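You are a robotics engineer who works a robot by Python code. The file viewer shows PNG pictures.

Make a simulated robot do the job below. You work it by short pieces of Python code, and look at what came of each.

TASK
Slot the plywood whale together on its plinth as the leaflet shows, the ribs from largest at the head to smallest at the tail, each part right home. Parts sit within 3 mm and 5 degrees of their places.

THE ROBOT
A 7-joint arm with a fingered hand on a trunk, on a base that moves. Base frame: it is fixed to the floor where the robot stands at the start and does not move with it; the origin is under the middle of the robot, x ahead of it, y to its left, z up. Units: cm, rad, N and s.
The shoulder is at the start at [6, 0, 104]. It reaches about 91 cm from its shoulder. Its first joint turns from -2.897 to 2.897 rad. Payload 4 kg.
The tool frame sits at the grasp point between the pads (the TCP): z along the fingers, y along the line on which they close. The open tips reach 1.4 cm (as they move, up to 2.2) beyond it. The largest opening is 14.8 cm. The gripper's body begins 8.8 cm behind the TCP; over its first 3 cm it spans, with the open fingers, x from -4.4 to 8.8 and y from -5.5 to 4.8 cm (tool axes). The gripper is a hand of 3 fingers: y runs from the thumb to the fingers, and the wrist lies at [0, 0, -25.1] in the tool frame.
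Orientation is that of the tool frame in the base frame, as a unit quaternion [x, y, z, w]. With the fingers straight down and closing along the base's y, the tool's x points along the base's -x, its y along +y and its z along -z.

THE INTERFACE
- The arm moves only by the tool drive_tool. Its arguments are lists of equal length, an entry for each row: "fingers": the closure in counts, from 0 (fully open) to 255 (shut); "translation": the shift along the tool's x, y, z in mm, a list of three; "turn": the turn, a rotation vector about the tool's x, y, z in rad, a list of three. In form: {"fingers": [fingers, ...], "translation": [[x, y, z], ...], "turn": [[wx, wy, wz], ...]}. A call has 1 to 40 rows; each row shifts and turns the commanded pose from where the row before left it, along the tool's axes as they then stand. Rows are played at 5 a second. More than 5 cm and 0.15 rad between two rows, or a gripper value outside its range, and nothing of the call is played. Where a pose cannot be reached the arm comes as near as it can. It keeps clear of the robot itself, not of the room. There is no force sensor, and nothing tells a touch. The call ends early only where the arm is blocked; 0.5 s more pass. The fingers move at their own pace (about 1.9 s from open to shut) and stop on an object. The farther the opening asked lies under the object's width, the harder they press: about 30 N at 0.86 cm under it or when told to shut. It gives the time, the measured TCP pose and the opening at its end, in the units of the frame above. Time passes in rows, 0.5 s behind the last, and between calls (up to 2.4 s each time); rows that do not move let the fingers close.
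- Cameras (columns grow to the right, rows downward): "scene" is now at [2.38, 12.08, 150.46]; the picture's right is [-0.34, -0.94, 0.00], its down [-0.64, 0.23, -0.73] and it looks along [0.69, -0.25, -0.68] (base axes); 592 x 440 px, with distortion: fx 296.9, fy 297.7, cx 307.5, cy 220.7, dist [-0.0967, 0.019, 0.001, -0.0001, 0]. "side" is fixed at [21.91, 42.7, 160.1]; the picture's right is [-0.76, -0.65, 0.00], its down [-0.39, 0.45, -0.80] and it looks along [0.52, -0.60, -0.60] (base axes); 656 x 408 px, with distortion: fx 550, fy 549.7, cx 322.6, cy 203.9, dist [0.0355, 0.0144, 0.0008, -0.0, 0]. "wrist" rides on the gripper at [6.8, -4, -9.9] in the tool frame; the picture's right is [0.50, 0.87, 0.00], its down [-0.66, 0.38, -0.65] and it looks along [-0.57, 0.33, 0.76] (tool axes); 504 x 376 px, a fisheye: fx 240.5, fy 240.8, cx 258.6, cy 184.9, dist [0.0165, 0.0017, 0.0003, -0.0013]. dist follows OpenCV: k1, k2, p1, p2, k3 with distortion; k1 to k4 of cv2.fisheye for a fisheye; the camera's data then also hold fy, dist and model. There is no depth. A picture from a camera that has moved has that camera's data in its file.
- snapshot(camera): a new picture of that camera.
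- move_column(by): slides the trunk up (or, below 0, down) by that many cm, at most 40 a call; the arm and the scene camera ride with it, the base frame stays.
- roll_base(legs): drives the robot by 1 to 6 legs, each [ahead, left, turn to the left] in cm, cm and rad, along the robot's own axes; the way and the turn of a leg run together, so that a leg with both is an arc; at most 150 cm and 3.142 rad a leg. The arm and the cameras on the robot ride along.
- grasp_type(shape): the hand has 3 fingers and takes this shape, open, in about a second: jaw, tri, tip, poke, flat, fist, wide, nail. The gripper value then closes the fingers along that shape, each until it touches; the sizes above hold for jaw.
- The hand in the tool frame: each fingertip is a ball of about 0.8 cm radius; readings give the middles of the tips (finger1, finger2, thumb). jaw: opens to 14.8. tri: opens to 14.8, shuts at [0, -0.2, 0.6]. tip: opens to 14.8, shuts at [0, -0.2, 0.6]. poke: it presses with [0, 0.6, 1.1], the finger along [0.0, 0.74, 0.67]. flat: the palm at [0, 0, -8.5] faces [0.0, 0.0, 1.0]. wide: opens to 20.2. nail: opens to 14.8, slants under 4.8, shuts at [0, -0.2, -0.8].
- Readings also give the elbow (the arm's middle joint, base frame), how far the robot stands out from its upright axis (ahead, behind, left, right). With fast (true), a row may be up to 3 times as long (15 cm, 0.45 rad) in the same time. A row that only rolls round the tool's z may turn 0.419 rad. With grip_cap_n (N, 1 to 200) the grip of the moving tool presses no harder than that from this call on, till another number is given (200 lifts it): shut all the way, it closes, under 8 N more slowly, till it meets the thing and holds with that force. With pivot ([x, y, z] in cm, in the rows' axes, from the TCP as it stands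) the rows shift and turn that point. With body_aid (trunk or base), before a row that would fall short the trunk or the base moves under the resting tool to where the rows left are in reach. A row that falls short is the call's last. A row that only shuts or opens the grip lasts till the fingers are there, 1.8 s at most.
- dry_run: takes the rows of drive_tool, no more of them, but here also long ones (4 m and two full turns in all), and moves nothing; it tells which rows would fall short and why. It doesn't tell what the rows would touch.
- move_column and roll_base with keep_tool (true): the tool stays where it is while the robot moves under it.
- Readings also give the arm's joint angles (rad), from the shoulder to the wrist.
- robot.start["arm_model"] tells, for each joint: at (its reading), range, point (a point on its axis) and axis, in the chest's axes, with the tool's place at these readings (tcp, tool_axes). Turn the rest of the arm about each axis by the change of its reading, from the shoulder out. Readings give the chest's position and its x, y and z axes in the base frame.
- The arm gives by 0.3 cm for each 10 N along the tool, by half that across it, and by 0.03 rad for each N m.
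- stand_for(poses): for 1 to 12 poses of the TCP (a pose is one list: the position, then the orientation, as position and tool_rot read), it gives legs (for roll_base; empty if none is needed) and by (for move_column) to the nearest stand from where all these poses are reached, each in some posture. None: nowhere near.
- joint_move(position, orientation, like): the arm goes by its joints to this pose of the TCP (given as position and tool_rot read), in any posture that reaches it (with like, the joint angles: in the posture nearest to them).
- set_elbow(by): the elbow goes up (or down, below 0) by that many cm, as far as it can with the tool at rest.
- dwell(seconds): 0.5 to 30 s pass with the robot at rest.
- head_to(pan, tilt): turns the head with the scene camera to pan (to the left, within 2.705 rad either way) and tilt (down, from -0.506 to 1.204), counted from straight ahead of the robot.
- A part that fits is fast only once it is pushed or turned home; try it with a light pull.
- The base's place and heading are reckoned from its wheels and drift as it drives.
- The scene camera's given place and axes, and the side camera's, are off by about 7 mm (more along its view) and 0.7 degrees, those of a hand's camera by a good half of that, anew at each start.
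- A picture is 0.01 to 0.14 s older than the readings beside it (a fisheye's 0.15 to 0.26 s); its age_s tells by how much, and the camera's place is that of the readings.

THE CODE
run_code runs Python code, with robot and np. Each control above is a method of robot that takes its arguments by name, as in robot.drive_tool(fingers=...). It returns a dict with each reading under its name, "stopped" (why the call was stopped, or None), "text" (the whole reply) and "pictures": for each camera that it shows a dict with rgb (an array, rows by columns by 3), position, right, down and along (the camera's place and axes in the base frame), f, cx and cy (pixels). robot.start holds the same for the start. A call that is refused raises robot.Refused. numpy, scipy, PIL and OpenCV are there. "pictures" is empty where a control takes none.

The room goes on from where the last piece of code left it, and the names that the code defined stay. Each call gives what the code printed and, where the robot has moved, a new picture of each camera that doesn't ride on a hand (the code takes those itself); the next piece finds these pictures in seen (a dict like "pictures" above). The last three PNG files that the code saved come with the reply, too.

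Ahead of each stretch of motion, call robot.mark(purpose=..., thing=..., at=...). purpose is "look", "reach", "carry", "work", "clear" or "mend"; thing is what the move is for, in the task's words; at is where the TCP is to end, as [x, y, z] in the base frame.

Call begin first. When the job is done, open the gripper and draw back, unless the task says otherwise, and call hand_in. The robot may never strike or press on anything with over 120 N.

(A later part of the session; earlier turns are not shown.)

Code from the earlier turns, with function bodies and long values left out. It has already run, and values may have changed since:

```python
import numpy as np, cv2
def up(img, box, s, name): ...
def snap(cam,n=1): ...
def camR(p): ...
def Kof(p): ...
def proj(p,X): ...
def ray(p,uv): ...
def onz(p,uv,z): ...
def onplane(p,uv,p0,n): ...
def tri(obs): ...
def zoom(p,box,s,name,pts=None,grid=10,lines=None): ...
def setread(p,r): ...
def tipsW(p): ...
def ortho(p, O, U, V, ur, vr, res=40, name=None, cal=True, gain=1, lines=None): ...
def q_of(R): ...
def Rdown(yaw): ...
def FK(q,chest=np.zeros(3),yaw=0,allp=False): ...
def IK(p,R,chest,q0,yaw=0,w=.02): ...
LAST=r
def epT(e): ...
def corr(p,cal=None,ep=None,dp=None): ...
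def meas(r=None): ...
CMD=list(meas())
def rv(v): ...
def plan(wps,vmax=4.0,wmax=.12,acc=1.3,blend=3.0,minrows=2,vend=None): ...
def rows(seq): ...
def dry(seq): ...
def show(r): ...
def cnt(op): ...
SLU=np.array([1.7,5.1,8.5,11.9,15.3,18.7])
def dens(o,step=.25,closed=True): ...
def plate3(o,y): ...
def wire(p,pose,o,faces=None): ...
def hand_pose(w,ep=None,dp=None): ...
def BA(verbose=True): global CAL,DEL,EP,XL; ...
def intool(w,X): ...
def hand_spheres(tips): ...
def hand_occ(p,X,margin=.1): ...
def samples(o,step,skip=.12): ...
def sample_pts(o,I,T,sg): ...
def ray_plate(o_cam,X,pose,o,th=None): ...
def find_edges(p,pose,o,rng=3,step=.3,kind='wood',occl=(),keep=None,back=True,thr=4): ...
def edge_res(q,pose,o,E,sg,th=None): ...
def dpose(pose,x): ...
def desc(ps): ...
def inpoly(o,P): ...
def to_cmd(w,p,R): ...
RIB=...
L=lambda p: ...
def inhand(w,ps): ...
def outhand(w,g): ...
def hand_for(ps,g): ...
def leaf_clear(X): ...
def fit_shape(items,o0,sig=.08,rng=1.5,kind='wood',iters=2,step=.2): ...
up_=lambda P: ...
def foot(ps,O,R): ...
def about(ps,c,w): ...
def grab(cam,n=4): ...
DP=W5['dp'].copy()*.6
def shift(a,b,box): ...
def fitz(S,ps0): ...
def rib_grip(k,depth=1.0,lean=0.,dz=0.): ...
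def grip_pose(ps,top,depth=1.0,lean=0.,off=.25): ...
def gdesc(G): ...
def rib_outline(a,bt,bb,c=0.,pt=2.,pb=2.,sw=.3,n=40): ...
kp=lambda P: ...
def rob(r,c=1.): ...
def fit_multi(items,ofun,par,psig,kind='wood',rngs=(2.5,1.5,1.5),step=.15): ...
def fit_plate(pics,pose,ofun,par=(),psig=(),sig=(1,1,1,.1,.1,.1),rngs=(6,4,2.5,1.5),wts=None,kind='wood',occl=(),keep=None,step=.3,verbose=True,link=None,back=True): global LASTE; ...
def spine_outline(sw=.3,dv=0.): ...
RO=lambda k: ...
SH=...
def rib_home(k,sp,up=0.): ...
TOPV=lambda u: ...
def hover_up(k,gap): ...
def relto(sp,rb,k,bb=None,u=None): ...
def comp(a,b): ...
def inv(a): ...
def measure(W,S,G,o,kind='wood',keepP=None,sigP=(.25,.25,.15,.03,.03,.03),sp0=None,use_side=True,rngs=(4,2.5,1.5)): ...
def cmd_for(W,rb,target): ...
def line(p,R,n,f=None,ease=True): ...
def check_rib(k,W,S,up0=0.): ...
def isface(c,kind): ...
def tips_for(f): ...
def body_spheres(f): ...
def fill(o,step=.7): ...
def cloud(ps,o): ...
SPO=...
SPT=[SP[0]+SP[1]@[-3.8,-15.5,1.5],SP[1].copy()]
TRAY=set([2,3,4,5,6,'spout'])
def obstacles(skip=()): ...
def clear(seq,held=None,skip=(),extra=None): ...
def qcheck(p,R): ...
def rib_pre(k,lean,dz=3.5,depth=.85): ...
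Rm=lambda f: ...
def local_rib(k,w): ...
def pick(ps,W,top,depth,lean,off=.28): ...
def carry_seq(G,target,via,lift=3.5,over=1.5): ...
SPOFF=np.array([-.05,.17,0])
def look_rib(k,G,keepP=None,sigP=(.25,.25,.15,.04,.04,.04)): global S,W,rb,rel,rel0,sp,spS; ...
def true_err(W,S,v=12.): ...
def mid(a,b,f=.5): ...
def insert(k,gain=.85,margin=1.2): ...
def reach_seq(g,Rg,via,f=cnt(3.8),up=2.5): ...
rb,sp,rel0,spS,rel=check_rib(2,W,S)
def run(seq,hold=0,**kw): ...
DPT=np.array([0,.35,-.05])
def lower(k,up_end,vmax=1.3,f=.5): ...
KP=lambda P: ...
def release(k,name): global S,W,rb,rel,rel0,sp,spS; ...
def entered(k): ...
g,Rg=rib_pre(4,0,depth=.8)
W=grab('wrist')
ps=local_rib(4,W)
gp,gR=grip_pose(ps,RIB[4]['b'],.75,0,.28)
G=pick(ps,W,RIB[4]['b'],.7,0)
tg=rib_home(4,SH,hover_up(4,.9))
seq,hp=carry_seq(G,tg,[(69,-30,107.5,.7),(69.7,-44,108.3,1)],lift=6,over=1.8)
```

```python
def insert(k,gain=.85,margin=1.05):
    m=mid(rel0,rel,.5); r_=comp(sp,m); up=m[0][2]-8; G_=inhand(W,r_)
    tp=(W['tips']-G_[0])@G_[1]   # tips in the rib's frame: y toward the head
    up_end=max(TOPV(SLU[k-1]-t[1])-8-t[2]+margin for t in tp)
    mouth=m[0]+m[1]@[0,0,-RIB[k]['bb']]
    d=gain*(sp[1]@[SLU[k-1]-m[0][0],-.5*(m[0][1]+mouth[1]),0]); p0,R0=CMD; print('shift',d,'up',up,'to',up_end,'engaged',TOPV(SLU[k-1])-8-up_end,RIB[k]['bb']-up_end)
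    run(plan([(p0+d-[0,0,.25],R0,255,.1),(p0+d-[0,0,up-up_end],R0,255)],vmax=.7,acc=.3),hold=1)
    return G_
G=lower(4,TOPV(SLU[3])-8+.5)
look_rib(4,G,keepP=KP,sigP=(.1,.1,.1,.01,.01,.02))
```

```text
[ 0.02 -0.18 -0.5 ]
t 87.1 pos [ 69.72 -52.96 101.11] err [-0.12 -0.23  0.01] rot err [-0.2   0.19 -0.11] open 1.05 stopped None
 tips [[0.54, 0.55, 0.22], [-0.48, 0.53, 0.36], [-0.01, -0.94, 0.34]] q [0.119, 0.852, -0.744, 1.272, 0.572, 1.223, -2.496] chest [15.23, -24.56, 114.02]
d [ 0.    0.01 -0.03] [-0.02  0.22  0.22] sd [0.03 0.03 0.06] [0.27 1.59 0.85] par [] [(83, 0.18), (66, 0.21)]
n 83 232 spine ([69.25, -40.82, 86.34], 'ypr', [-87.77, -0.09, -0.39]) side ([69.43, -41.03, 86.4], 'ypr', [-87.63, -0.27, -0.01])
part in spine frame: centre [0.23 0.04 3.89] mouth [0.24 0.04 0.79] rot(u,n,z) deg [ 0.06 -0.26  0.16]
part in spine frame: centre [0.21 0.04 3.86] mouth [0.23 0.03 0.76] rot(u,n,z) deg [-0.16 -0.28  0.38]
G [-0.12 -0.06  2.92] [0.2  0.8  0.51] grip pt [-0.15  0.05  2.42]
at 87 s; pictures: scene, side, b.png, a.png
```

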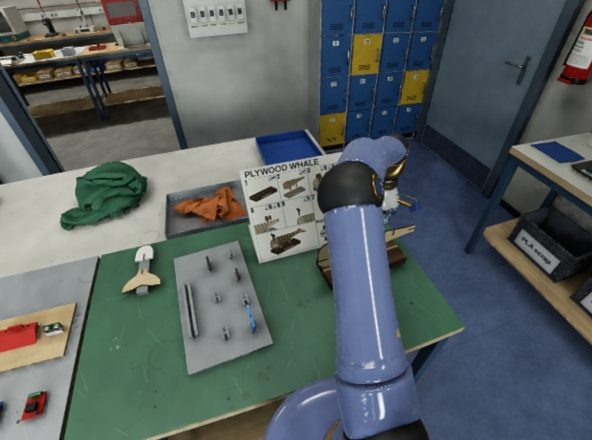

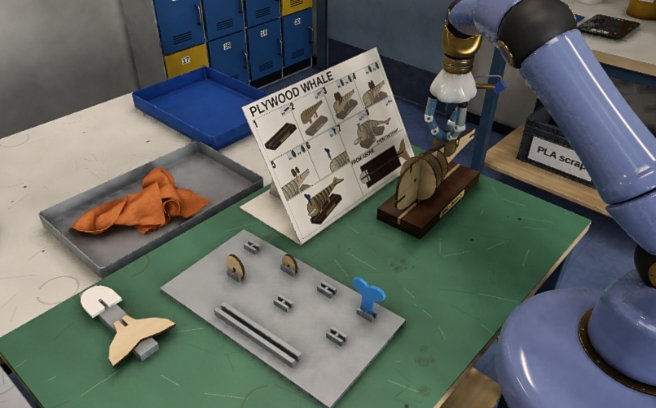

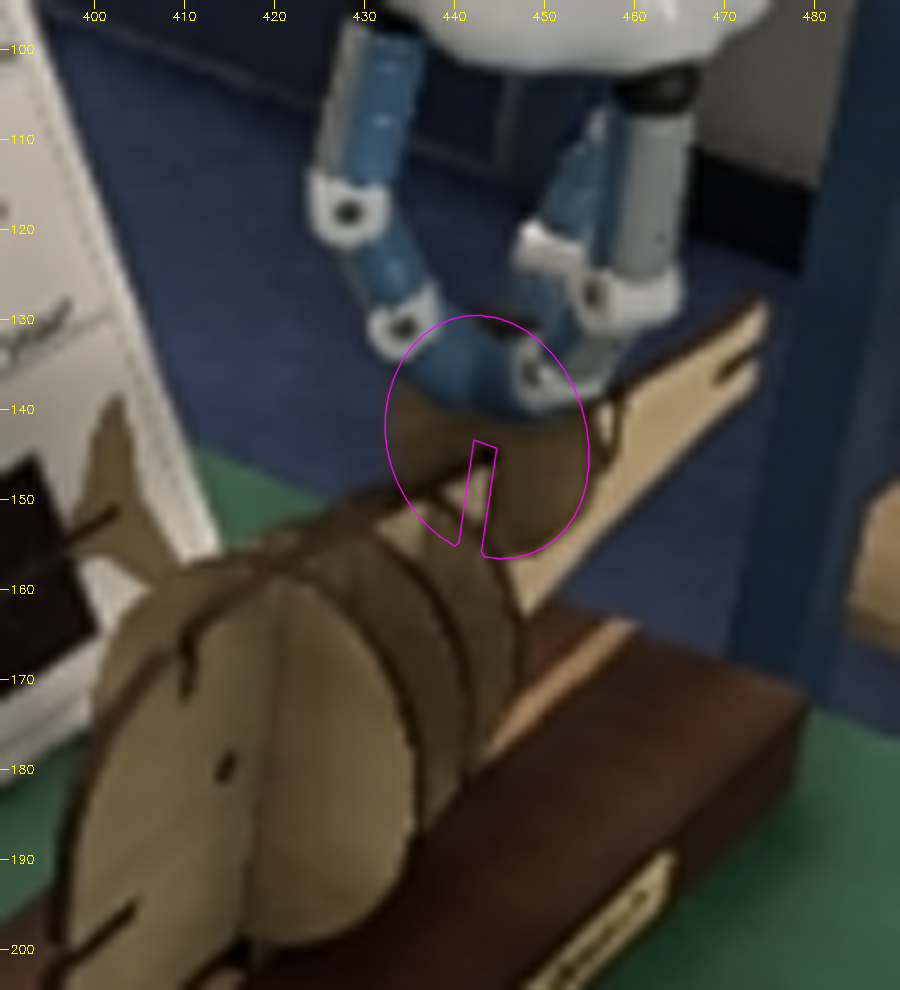

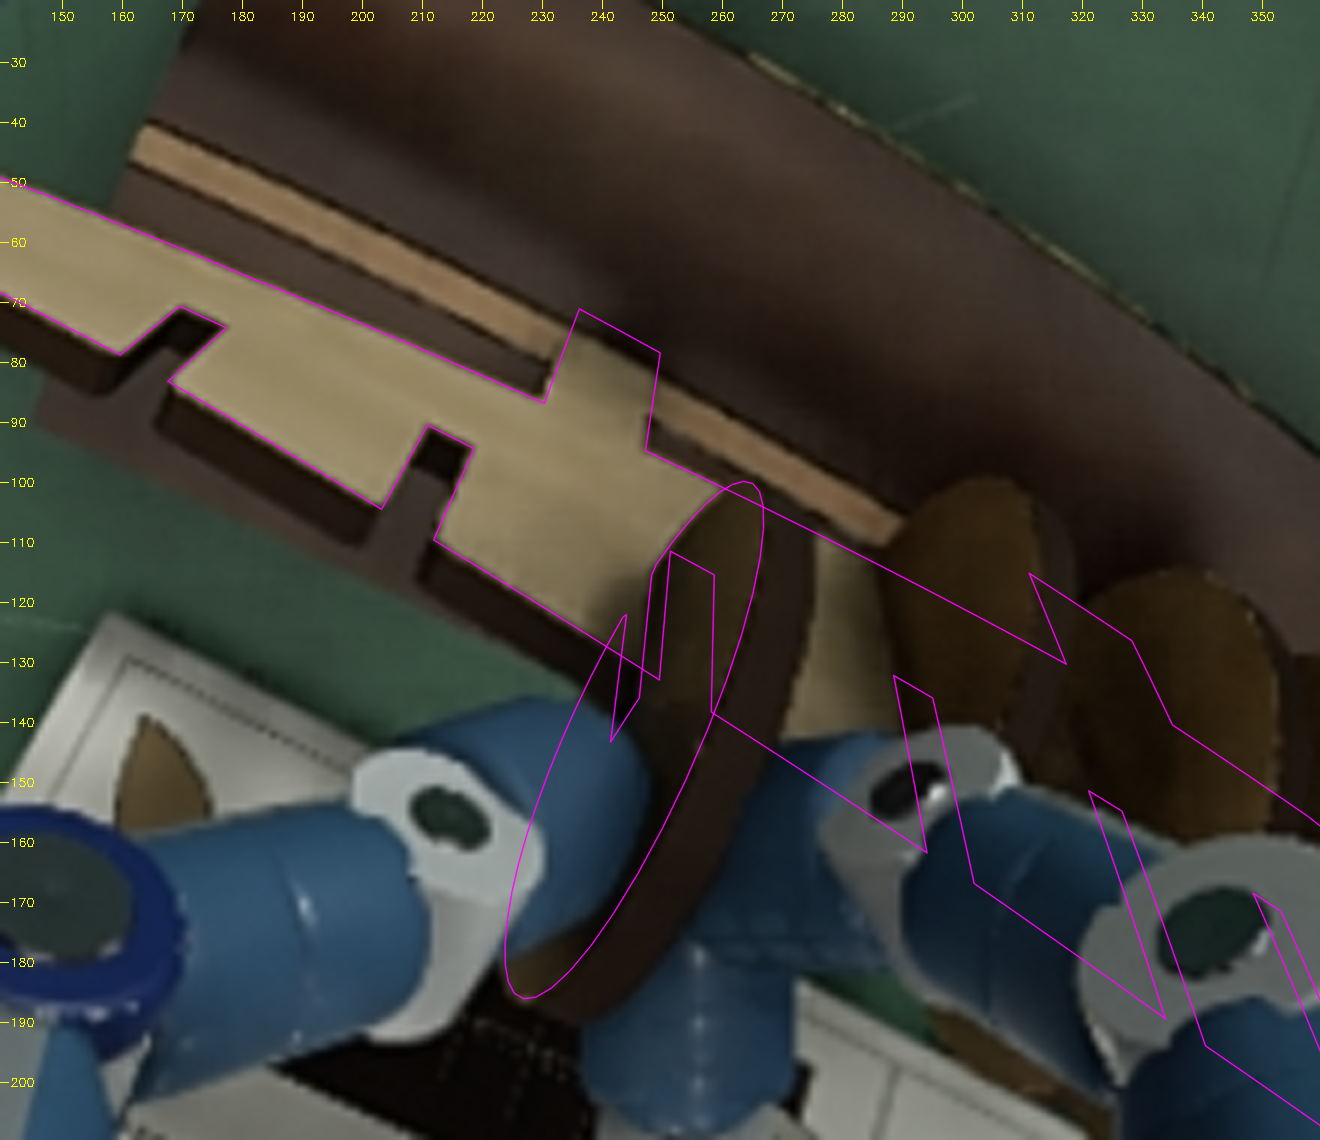

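```python
G=insert(4,gain=.75)
look_rib(4,G,keepP=KP,sigP=(.1,.1,.2,.02,.02,.02))
if entered(4): release(4,'fourth rib')
```

```text
shift [-0.03  0.16 -0.  ] up 3.8727797136579802 to 2.0038821421743025 engaged 1.396117857825696 1.0962983521809515
t 88.6 pos [ 69.74 -52.73  99.45] err [-0.07 -0.16  0.22] rot err [-0.2   0.19 -0.23] open 1.06 stopped None
 tips [[0.54, 0.55, 0.22], [-0.48, 0.53, 0.36], [-0.01, -0.94, 0.34]] q [0.117, 0.862, -0.726, 1.302, 0.579, 1.182, -2.501] chest [15.2, -24.54, 114.03]
d [-0.02 -0.02  0.06] [ 0.07 -0.01 -0.2 ] sd [0.03 0.04 0.09] [0.25 1.6  0.77] par [] [(83, 0.09), (25, 0.11)]
n 88 249 spine ([69.35, -40.82, 86.41], 'ypr', [-87.78, -0.06, -0.29]) side ([69.44, -41.01, 86.38], 'ypr', [-87.61, -0.19, 0.12])
part in spine frame: centre [-0.01 -0.    2.11] mouth [ 0.   -0.01 -0.99] rot(u,n,z) deg [-0.09 -0.32  0.42]
part in spine frame: centre [ 0.01 -0.02  2.17] mouth [ 0.02 -0.02 -0.93] rot(u,n,z) deg [-0.08 -0.25  0.22]
G [-0.09 -0.09  2.82] [0.17 0.66 0.61] grip pt [-0.12  0.09  2.32]
t 90.5 pos [ 69.84 -52.59  99.74] err [ 0.03 -0.02 -0.09] rot err [-0.2   0.19 -0.11] open 3.71 stopped None
 tips [[2.26, 1.32, 0.61], [-2.42, 1.3, 0.6], [-0.02, -2.74, 0.63]] q [0.117, 0.859, -0.728, 1.299, 0.574, 1.187, -2.496] chest [15.23, -24.55, 114.02]
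d [ 0.01  0.01 -0.03] [-0.02  0.58 -0.04] sd [0.03 0.01 0.06] [0.22 1.25 0.21] par [] [(146, 0.16), (34, 0.21)]
n 159 228 spine ([69.33, -40.75, 86.56], 'ypr', [-87.87, -0.26, -0.11]) side ([69.44, -41.02, 86.39], 'ypr', [-87.64, -0.22, 0.21])
part in spine frame: centre [-0.03 -0.05  0.02] mouth [-0.03 -0.06 -3.08] rot(u,n,z) deg [-0.22  0.03  0.24]
at 91 s; pictures: scene, side, b.png, a.png, c.png
```

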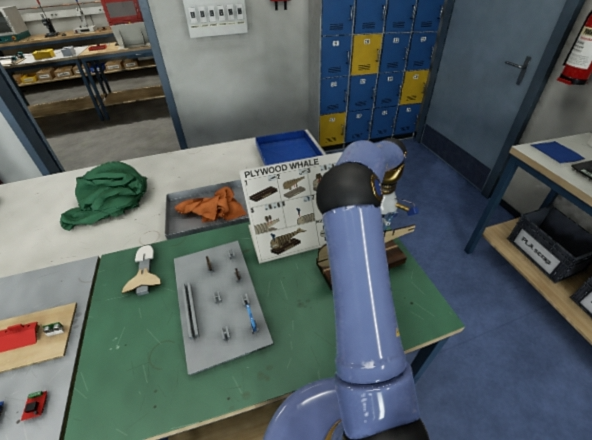

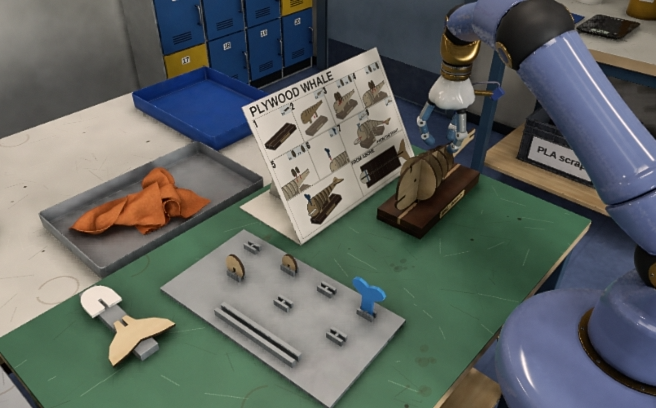

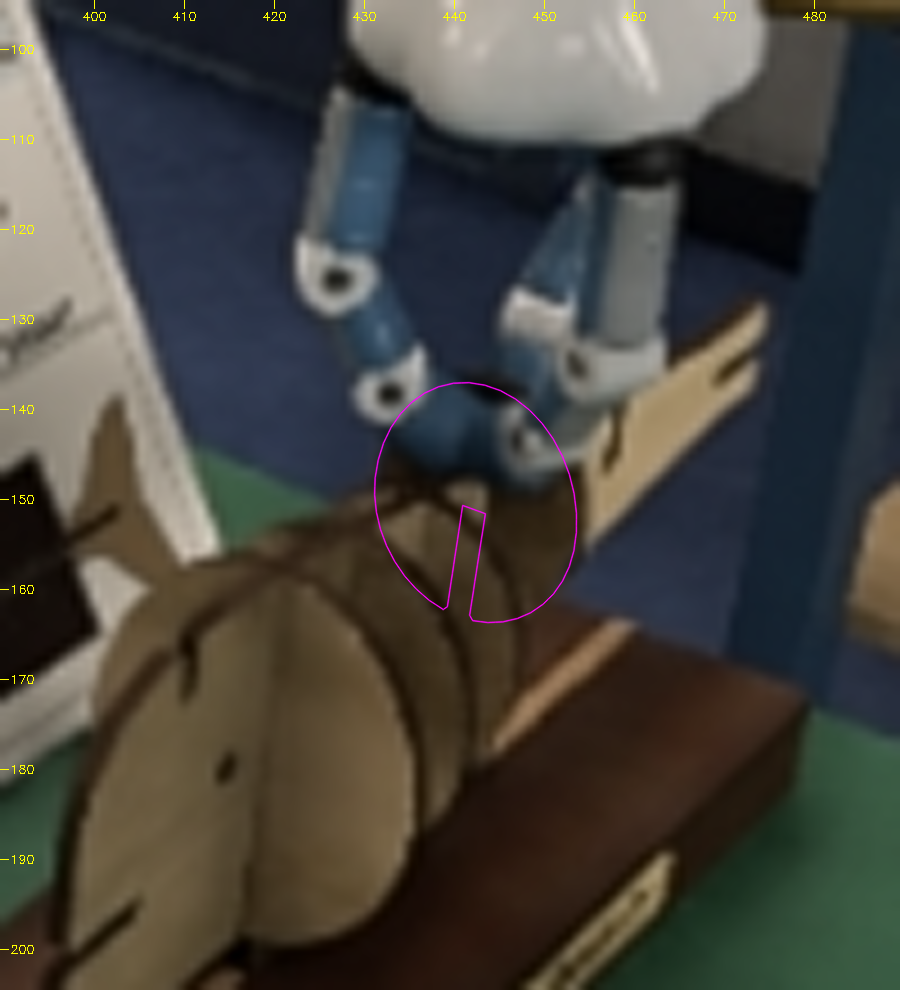

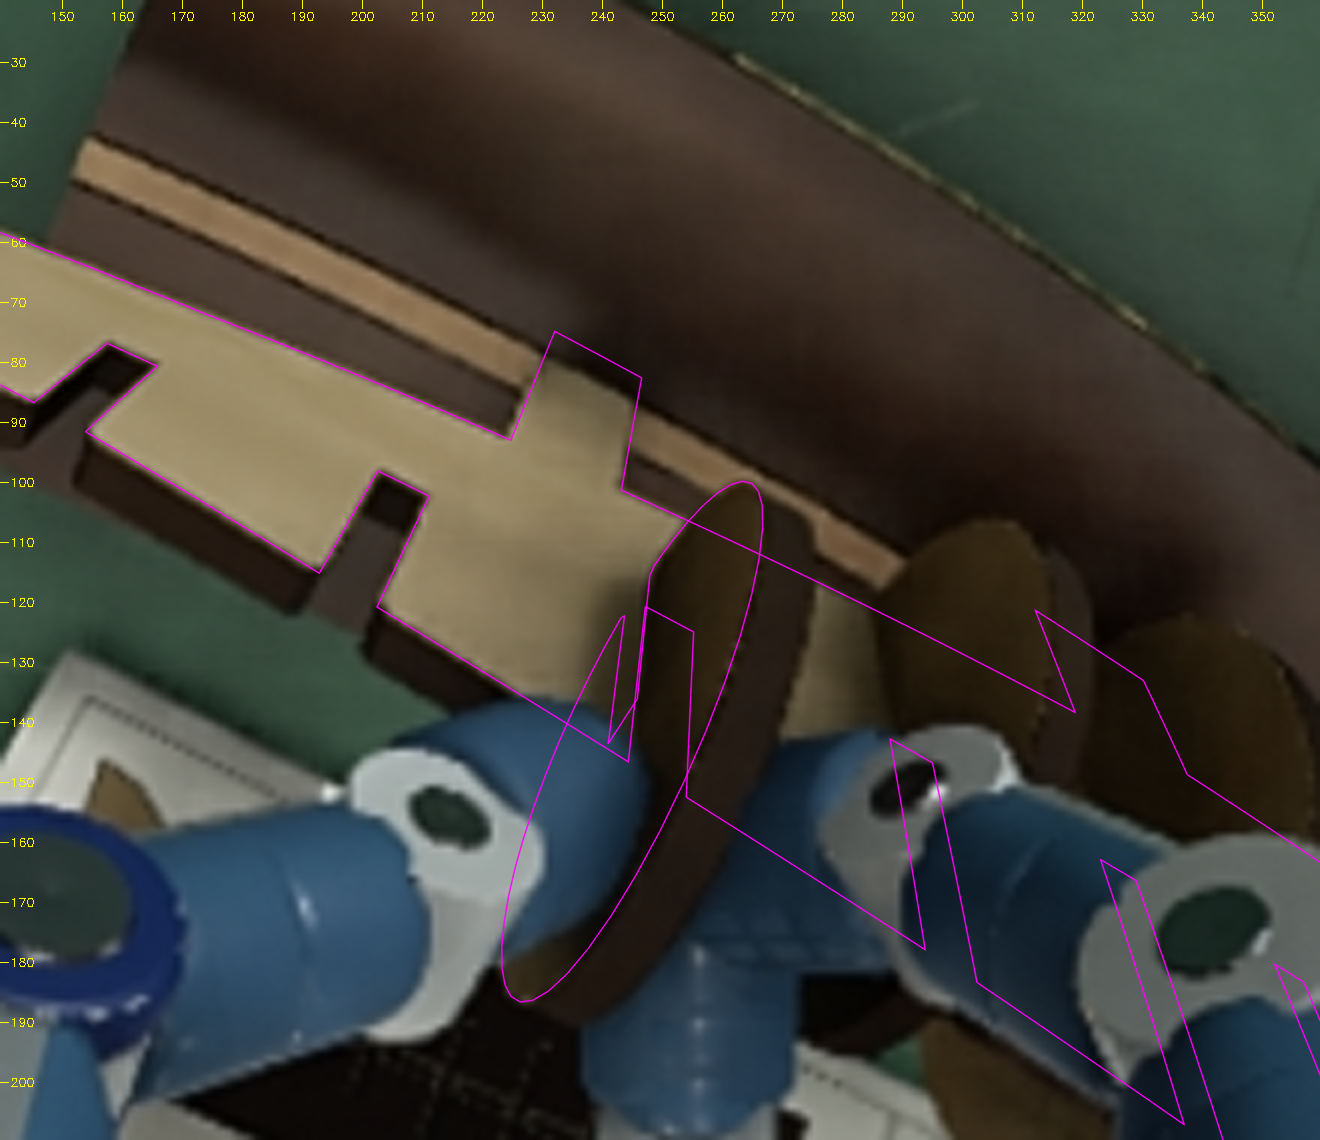

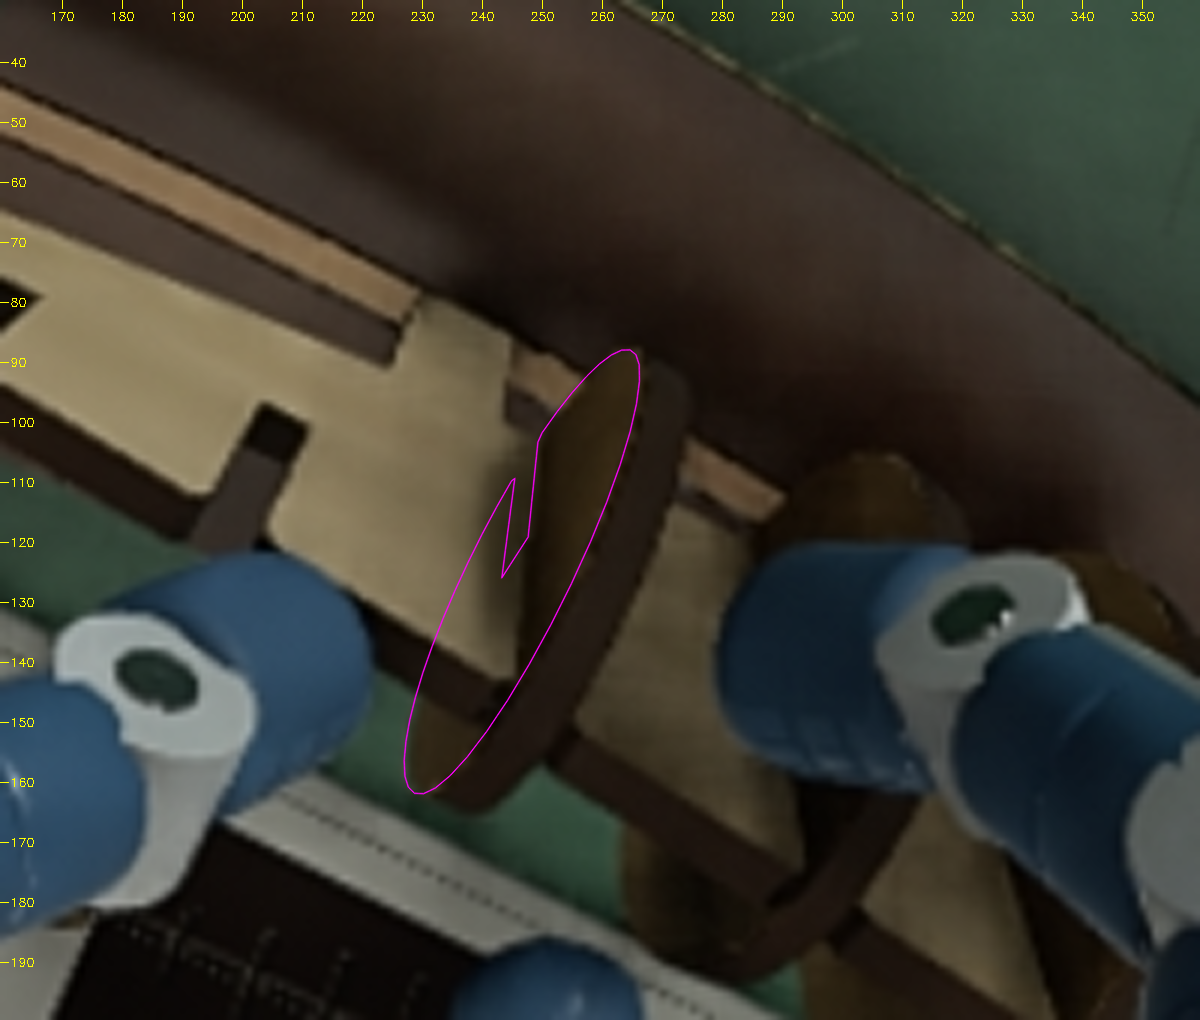

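```python
import inspect
print(RIB); print('DP',DP,'DPT',DPT,'SPOFF',SPOFF,'KP',KP); print('SPO',np.round(SPO,2).tolist() if not isinstance(SPO,tuple) else SPO); print('SPT',SPT); print(CMD); print(LAST['text'])
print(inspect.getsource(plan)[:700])
S=grab('side'); C=grab('scene'); zoom(S,(0,0,656,408),2,'a.png'); zoom(C,(0,0,592,440),2,'b.png')
```

```text
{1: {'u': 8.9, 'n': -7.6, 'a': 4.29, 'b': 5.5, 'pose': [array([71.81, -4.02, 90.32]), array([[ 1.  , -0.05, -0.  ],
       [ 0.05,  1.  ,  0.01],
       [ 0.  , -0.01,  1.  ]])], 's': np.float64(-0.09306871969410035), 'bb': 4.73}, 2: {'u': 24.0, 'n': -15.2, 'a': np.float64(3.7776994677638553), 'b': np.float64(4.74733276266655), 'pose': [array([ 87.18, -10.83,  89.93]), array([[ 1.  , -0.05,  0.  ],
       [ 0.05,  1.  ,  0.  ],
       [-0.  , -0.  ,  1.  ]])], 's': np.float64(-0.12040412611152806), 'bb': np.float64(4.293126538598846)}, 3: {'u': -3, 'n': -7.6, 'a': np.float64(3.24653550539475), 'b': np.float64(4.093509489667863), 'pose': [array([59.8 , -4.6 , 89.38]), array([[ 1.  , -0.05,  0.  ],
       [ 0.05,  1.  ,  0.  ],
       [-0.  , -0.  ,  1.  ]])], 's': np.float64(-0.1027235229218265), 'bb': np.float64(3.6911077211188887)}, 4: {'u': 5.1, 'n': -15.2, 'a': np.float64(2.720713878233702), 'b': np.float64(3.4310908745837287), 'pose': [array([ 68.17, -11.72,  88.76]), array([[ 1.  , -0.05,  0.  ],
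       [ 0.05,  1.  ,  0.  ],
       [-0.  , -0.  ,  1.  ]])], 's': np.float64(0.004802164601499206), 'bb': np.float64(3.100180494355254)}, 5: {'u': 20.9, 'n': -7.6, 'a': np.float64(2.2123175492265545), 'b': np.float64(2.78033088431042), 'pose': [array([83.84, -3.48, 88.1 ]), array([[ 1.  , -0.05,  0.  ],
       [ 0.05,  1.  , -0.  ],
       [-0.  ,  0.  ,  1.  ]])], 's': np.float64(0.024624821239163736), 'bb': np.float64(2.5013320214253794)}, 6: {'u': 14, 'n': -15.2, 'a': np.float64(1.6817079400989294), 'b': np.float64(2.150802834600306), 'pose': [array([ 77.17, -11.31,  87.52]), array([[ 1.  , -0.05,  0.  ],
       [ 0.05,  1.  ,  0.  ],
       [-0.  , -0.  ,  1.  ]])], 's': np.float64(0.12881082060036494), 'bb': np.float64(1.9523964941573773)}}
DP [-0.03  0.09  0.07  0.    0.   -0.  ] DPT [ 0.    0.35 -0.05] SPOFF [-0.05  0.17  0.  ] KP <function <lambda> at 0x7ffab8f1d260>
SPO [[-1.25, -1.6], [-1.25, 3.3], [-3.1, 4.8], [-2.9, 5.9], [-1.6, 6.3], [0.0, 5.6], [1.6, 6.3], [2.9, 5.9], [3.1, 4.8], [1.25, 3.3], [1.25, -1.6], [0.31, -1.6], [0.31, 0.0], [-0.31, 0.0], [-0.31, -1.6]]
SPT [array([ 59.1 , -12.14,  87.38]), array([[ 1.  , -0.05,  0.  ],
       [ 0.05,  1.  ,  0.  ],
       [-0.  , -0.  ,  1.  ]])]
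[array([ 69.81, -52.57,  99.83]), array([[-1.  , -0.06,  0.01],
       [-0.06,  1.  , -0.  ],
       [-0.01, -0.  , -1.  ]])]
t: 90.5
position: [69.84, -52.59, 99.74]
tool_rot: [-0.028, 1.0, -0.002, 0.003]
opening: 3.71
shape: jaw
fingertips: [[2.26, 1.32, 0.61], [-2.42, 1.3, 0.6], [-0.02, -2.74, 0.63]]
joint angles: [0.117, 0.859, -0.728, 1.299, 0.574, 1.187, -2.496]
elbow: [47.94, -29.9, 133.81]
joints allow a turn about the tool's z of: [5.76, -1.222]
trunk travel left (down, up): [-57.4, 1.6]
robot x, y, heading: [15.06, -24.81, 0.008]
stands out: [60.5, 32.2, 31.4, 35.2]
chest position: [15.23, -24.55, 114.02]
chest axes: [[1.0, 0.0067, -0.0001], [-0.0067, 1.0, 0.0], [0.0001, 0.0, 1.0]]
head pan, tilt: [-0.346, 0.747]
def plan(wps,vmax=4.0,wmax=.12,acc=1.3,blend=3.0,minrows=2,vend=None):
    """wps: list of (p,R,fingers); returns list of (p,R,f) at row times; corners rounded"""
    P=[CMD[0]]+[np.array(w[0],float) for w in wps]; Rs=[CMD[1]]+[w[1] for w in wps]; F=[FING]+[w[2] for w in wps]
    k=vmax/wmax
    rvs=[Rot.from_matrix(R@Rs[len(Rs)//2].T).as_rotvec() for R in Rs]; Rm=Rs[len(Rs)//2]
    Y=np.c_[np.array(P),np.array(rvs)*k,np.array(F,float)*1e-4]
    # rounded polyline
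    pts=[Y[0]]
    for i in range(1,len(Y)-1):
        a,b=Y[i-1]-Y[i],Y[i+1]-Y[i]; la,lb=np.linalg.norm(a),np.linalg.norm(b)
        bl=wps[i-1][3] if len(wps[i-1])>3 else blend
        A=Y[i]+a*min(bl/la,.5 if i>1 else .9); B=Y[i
at 91 s; pictures: a.png, b.png
```

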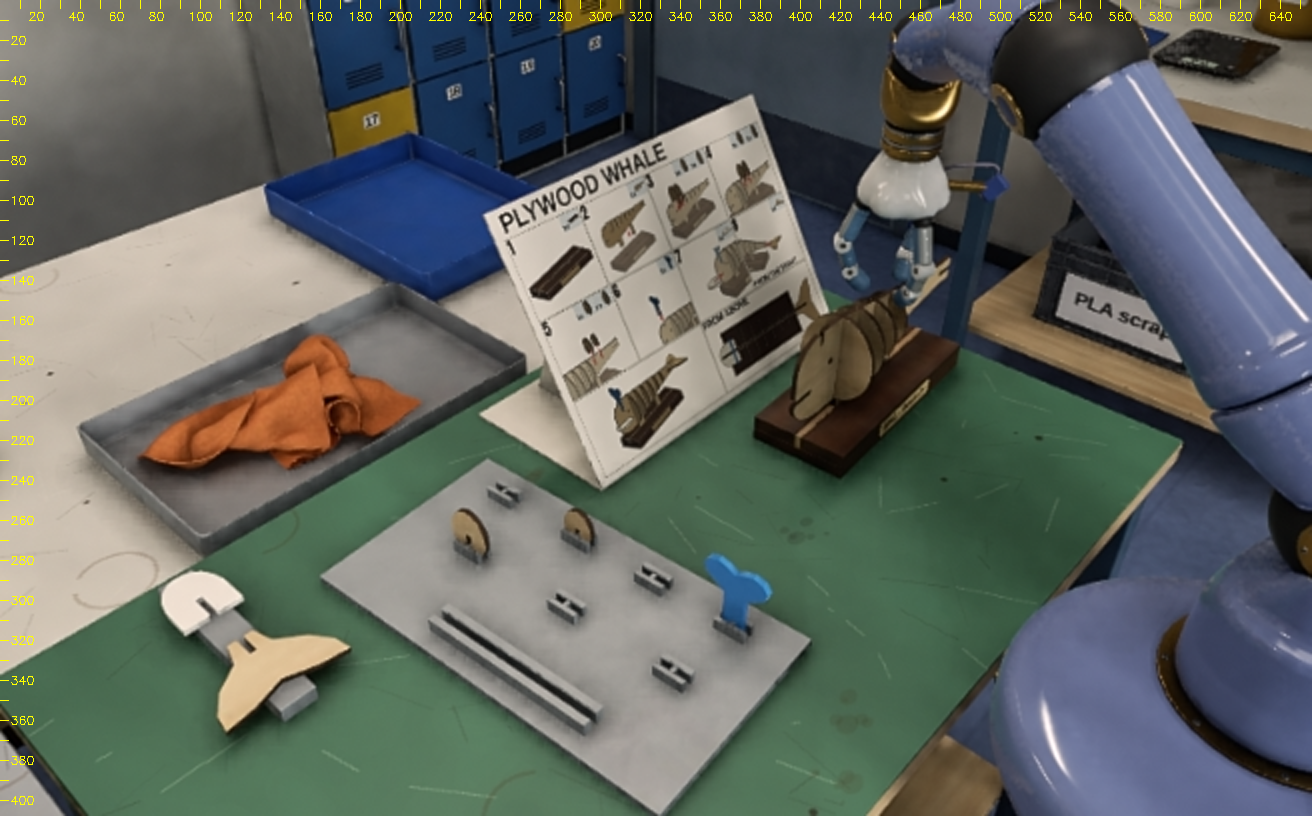

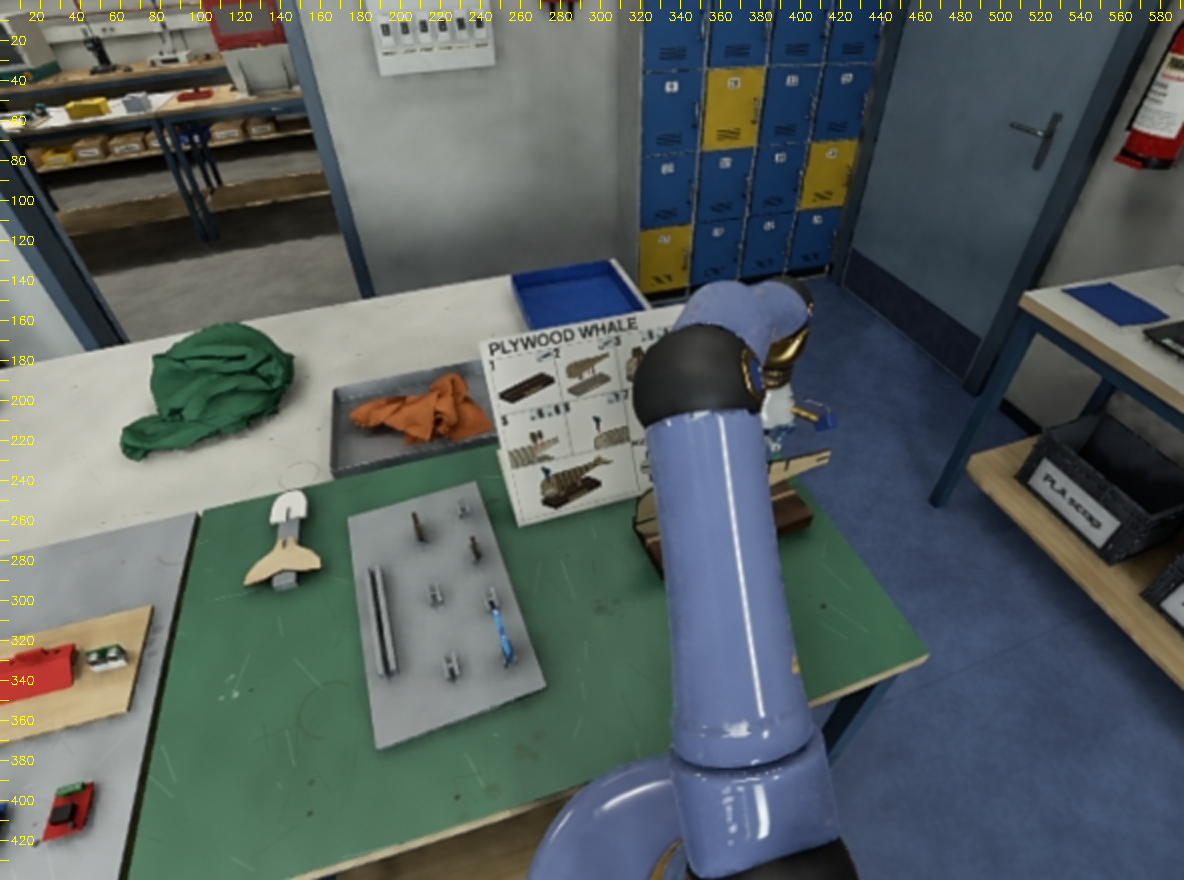

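```python
k=5
g,Rg=rib_pre(k,15,depth=.65); print(g, qcheck(g-[0,0,3.5],Rg))
seq=reach_seq(g,Rg,[(70.5,-36,105,.3),(76,-16,101.5,.8)],up=3.6); dry(seq); clear(seq)
print([TOPV(u)-8 for u in SLU], [TOPV(u-1)-8 for u in SLU])
for s in seq: print(s[0].round(1))
```

```text
[83.73 -3.03 94.1 ] (array([-0.69,  1.12, -0.7 ,  1.11,  0.71,  0.87, -1.62]), np.float64(0.0))
18 rows: every row is in reach
fingertips at the last pose, as now bent (base frame): [[81.5, -1.9, 92.9], [86.0, -1.7, 94.2], [83.9, -5.8, 93.5]]
clearance (cm,row): {'spine': (1.0, 0), 'placed1': (2.7, 3), 'placed2': (3.2, 3), 'placed3': (1.1, 0), 'placed4': (1.7, 0), 'tray5': (2.0, 17)} lowest z 92.1
[np.float64(5.375), np.float64(4.800000000000001), np.float64(4.050000000000001), np.float64(3.3999999999999986), np.float64(2.75), np.float64(2.0500000000000007)] [np.float64(5.44375), np.float64(4.975), np.float64(4.262499999999999), np.float64(3.5874999999999986), np.float64(2.9375), np.float64(2.25)]
[ 69.8 -52.3 100.8]
[ 69.8 -51.5 102.7]
[ 70.  -48.4 103.7]
[ 70.1 -44.6 104.1]
[ 70.4 -40.8 104.4]
[ 70.8 -37.  104.5]
[ 71.4 -33.2 104.3]
[ 72.3 -29.5 103.9]
[ 73.3 -25.9 103.2]
[ 74.3 -22.3 102.6]
[ 75.5 -18.7 101.8]
[ 77.  -15.4 100.7]
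[ 78.7 -12.2  99.5]
[80.6 -9.2 98. ]
[82.3 -6.7 96.7]
[83.4 -4.8 95.6]
[83.7 -3.6 94.6]
[83.7 -3.  94.1]
at 91 s; pictures: scene, side
```

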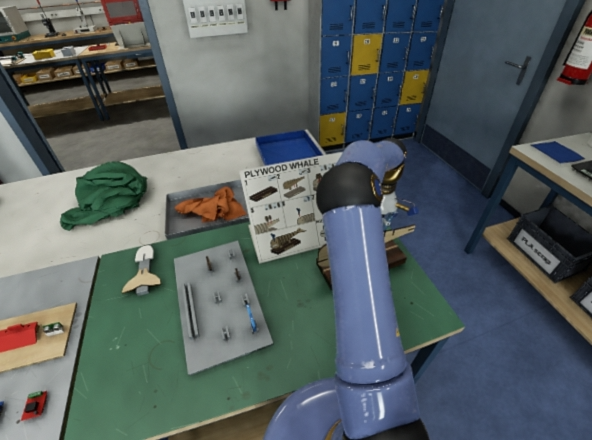

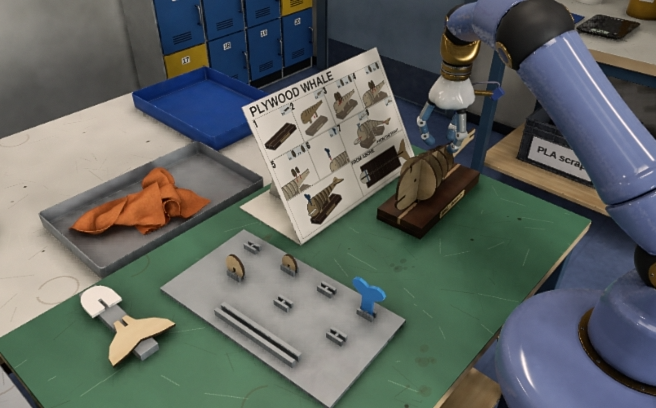

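```python
robot.mark(purpose='reach',thing='rib 5',at=(g-[0,0,3.5]).tolist())
run(seq,hold=1); W=grab('wrist'); ps=local_rib(5,W); print(ps[0])
zoom(W,(140,20,400,260),5,'a.png',lines=wire(W,ps,RO(5)))
```

```text
t 94.7 pos [83.51 -3.03 94.27] err [-0.22 -0.    0.17] rot err [-0.13  0.05 -0.04] open 3.72 stopped None
 tips [[2.26, 1.32, 0.61], [-2.37, 1.29, 0.61], [-0.02, -2.74, 0.63]] q [-0.7, 1.065, -0.71, 1.108, 0.668, 0.922, -1.597] chest [15.22, -24.73, 114.06]
d [0.08 0.04 0.15] [-0.24  0.02 -0.57] sd [0.06 0.02 0.07] [0.27 0.34 0.27] par [] [(137, 0.15)]
[83.91 -3.09 88.2 ]
at 95 s; pictures: scene, side, a.png
```

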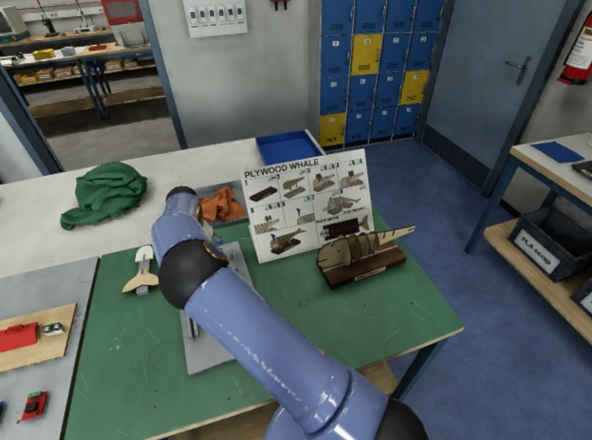

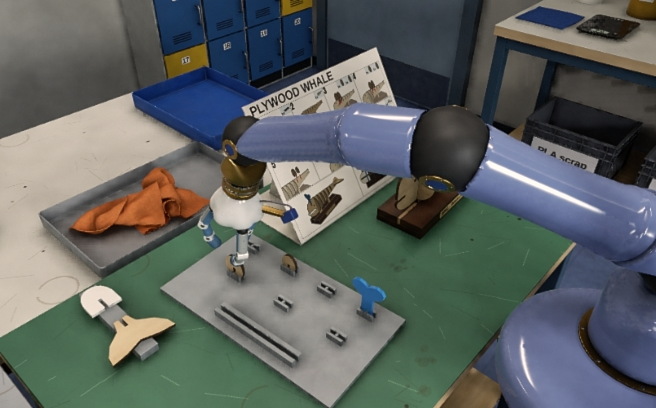

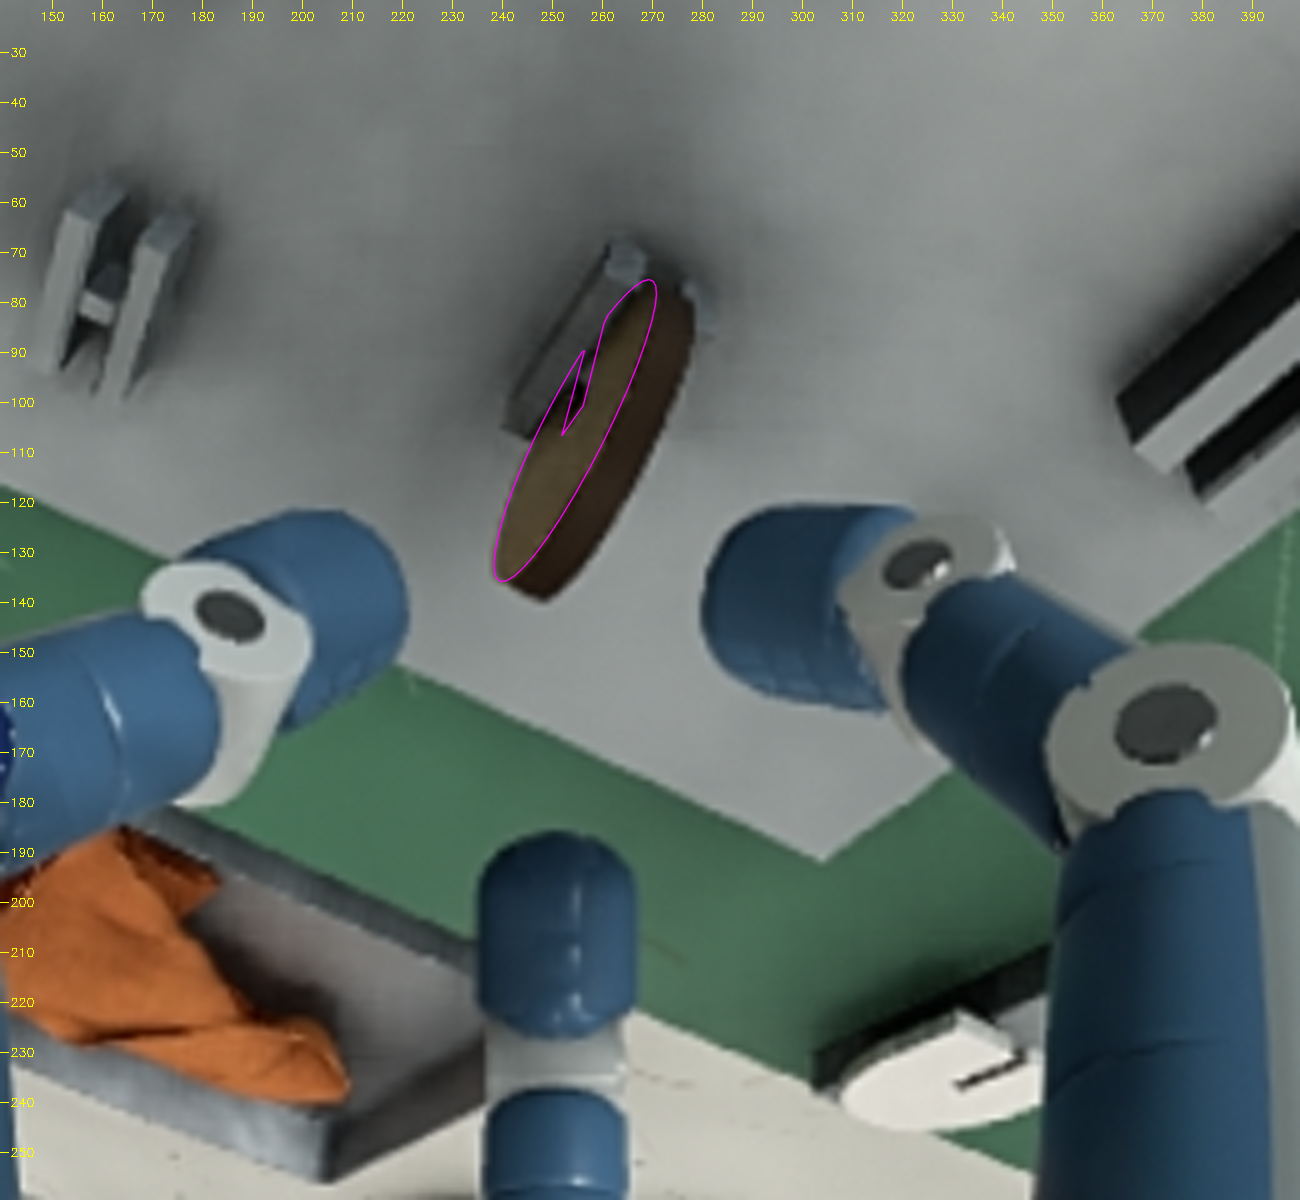

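```python
W_r5=W; S_r5=grab('side'); C_r5=grab('scene')
def pick2(ps,W,top,depth,lean,dx=0.,off=.28):
    gp,gR=grip_pose([ps[0]+ps[1]@[dx,0,0],ps[1]],top,depth,lean,off); p,R=to_cmd(W,gp,gR)
    run(plan([(p,R,cnt(3.8))],vmax=1.8,acc=.8)+[(p,R,255)])
    assert .4<LAST['opening']<1.3
    return [gR.T@(ps[0]-gp)+[0,.08,-.1],gR.T@ps[1]]
k=5
G=pick2(ps,W,RIB[k]['b'],.68,15,dx=-.25); TRAY.discard(k)
seq,hp=carry_seq(G,rib_home(k,SH,hover_up(k,.9)),[(76.5,-18,103.5,.4),(70.5,-38,107.3,.9),(70,-49,106.5,1)],lift=5,over=1.8); dry(seq); clear(seq,(G,RO(k))); print(hp)
W=grab('wrist'); zoom(W,(140,20,400,260),5,'a.png',lines=wire(W,ps,RO(5)))
```

```text
t 97.4 pos [83.48 -3.05 90.65] err [-0.25 -0.17  0.05] rot err [-0.02  0.13 -0.04] open 0.6 stopped None
 tips [[0.79, 0.45, 0.52], [-0.61, 0.46, 0.58], [0.0, -1.3, 0.64]] q [-0.691, 1.112, -0.679, 1.119, 0.679, 0.86, -1.59] chest [15.23, -24.71, 114.05]
20 rows: every row is in reach
fingertips at the last pose, as now bent (base frame): [[68.9, -55.6, 102.3], [70.3, -55.5, 102.6], [69.8, -57.3, 102.5]]
clearance (cm,row): {'spine': (0.3, 19), 'placed1': (1.7, 13), 'placed2': (2.0, 14), 'placed3': (2.2, 15), 'placed4': (1.9, 17), 'tray6': (4.9, 4)} lowest z 85.6
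[ 69.62 -55.96 103.01]
at 97 s; pictures: scene, side, a.png
```

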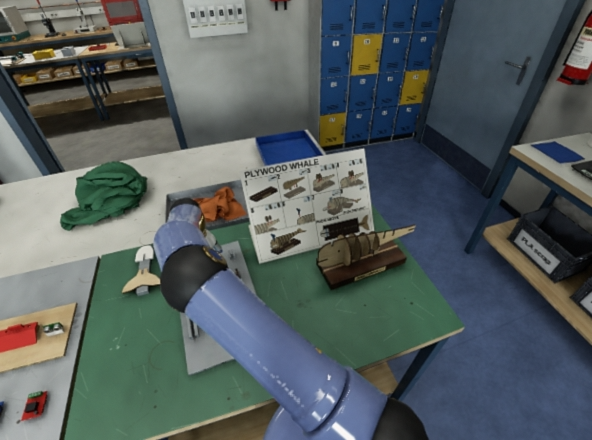

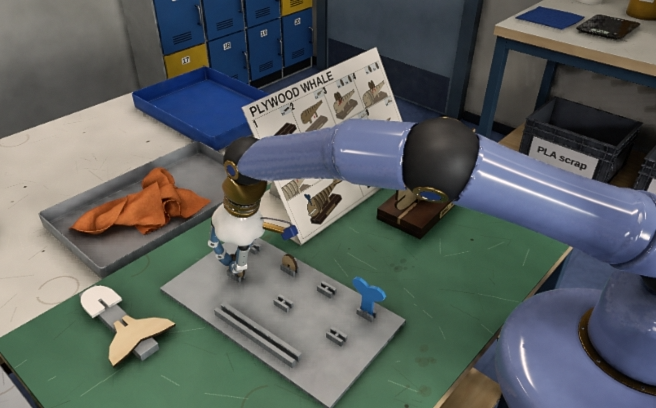

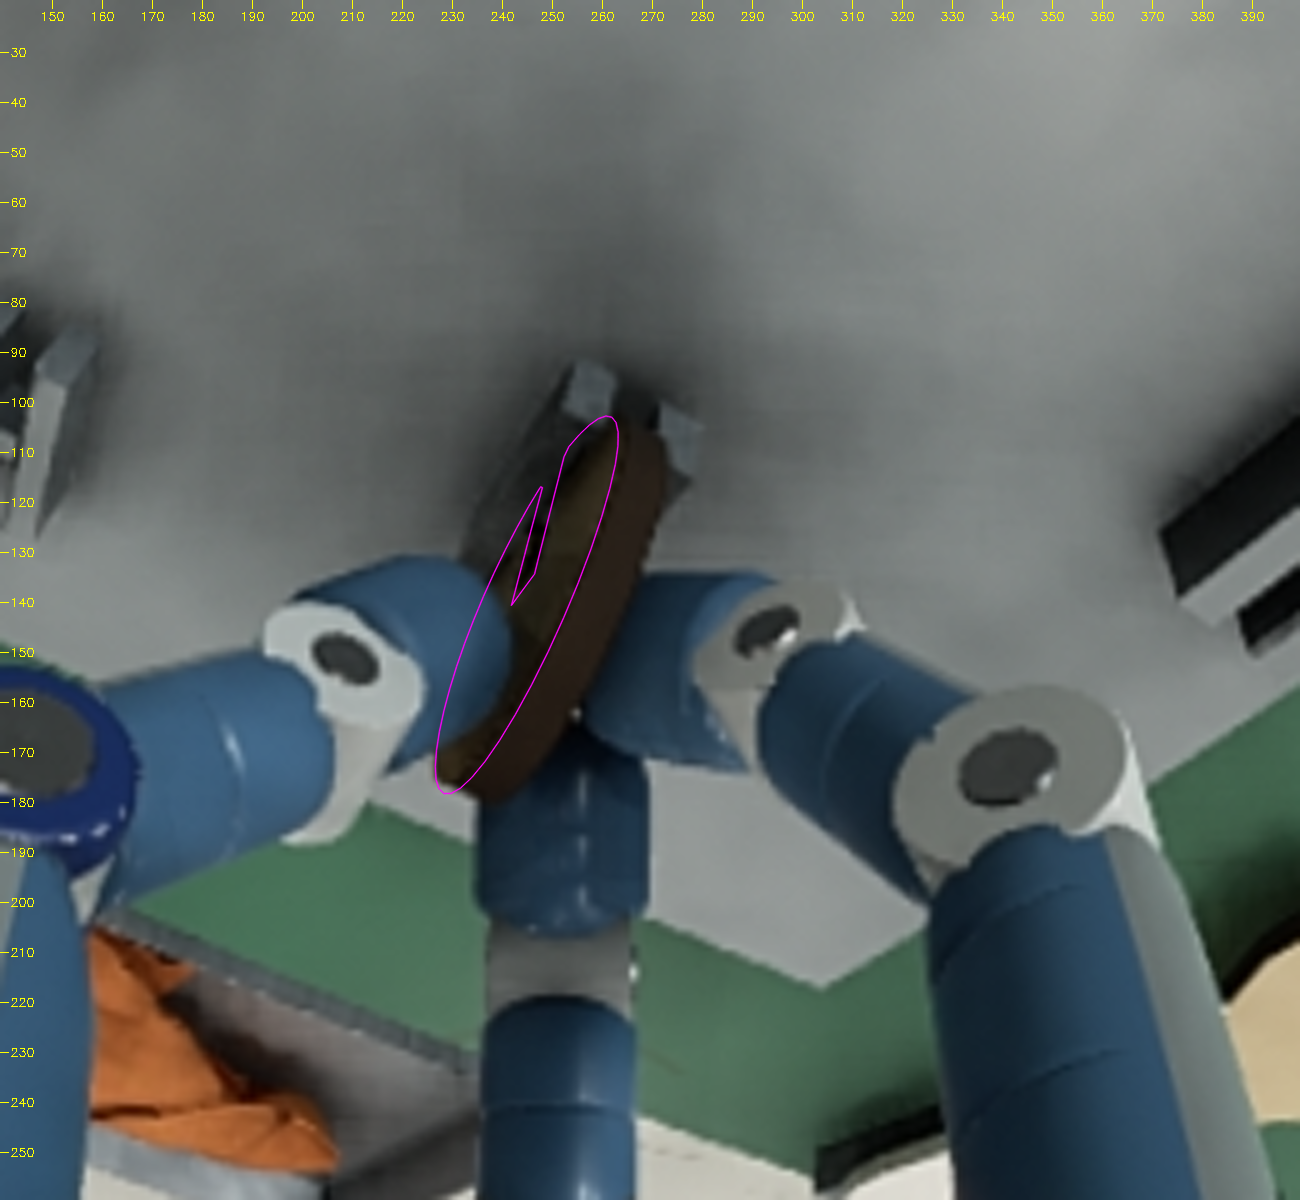

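```python
robot.mark(purpose='carry',thing='rib 5',at=(hp-[0,0,4.5]).tolist())
run(seq,hold=1); look_rib(k,G)
```

```text
t 101.8 pos [ 69.49 -56.14 103.  ] err [-0.13 -0.18 -0.01] rot err [-0.28  0.1  -0.14] open 0.6 stopped None
 tips [[0.51, 0.43, 0.44], [-0.51, 0.54, 0.52], [-0.03, -1.07, 0.44]] q [0.197, 0.71, -0.71, 1.464, 0.747, 1.014, -2.719] chest [15.19, -24.62, 113.81]
d [-0.06 -0.02  0.1 ] [-0.04  0.29  0.16] sd [0.03 0.01 0.05] [0.43 1.28 0.44] par [] [(95, 0.15), (66, 0.12)]
n 95 287 spine ([69.42, -40.82, 86.35], 'ypr', [-87.87, -0.09, 0.03]) side ([69.44, -41.02, 86.4], 'ypr', [-87.65, -0.25, 0.19])
part in spine frame: centre [ 0.06 -0.21  6.21] mouth [ 0.07 -0.2   3.71] rot(u,n,z) deg [ 0.23 -0.32  0.07]
part in spine frame: centre [ 0.08 -0.27  6.31] mouth [ 0.09 -0.28  3.8 ] rot(u,n,z) deg [-0.06 -0.36  0.23]
G [ 0.33 -0.15  2.31] [-0.02 15.17 -0.09] grip pt [-0.15  0.15  1.84]
at 102 s; pictures: scene, side, b.png, a.png
```

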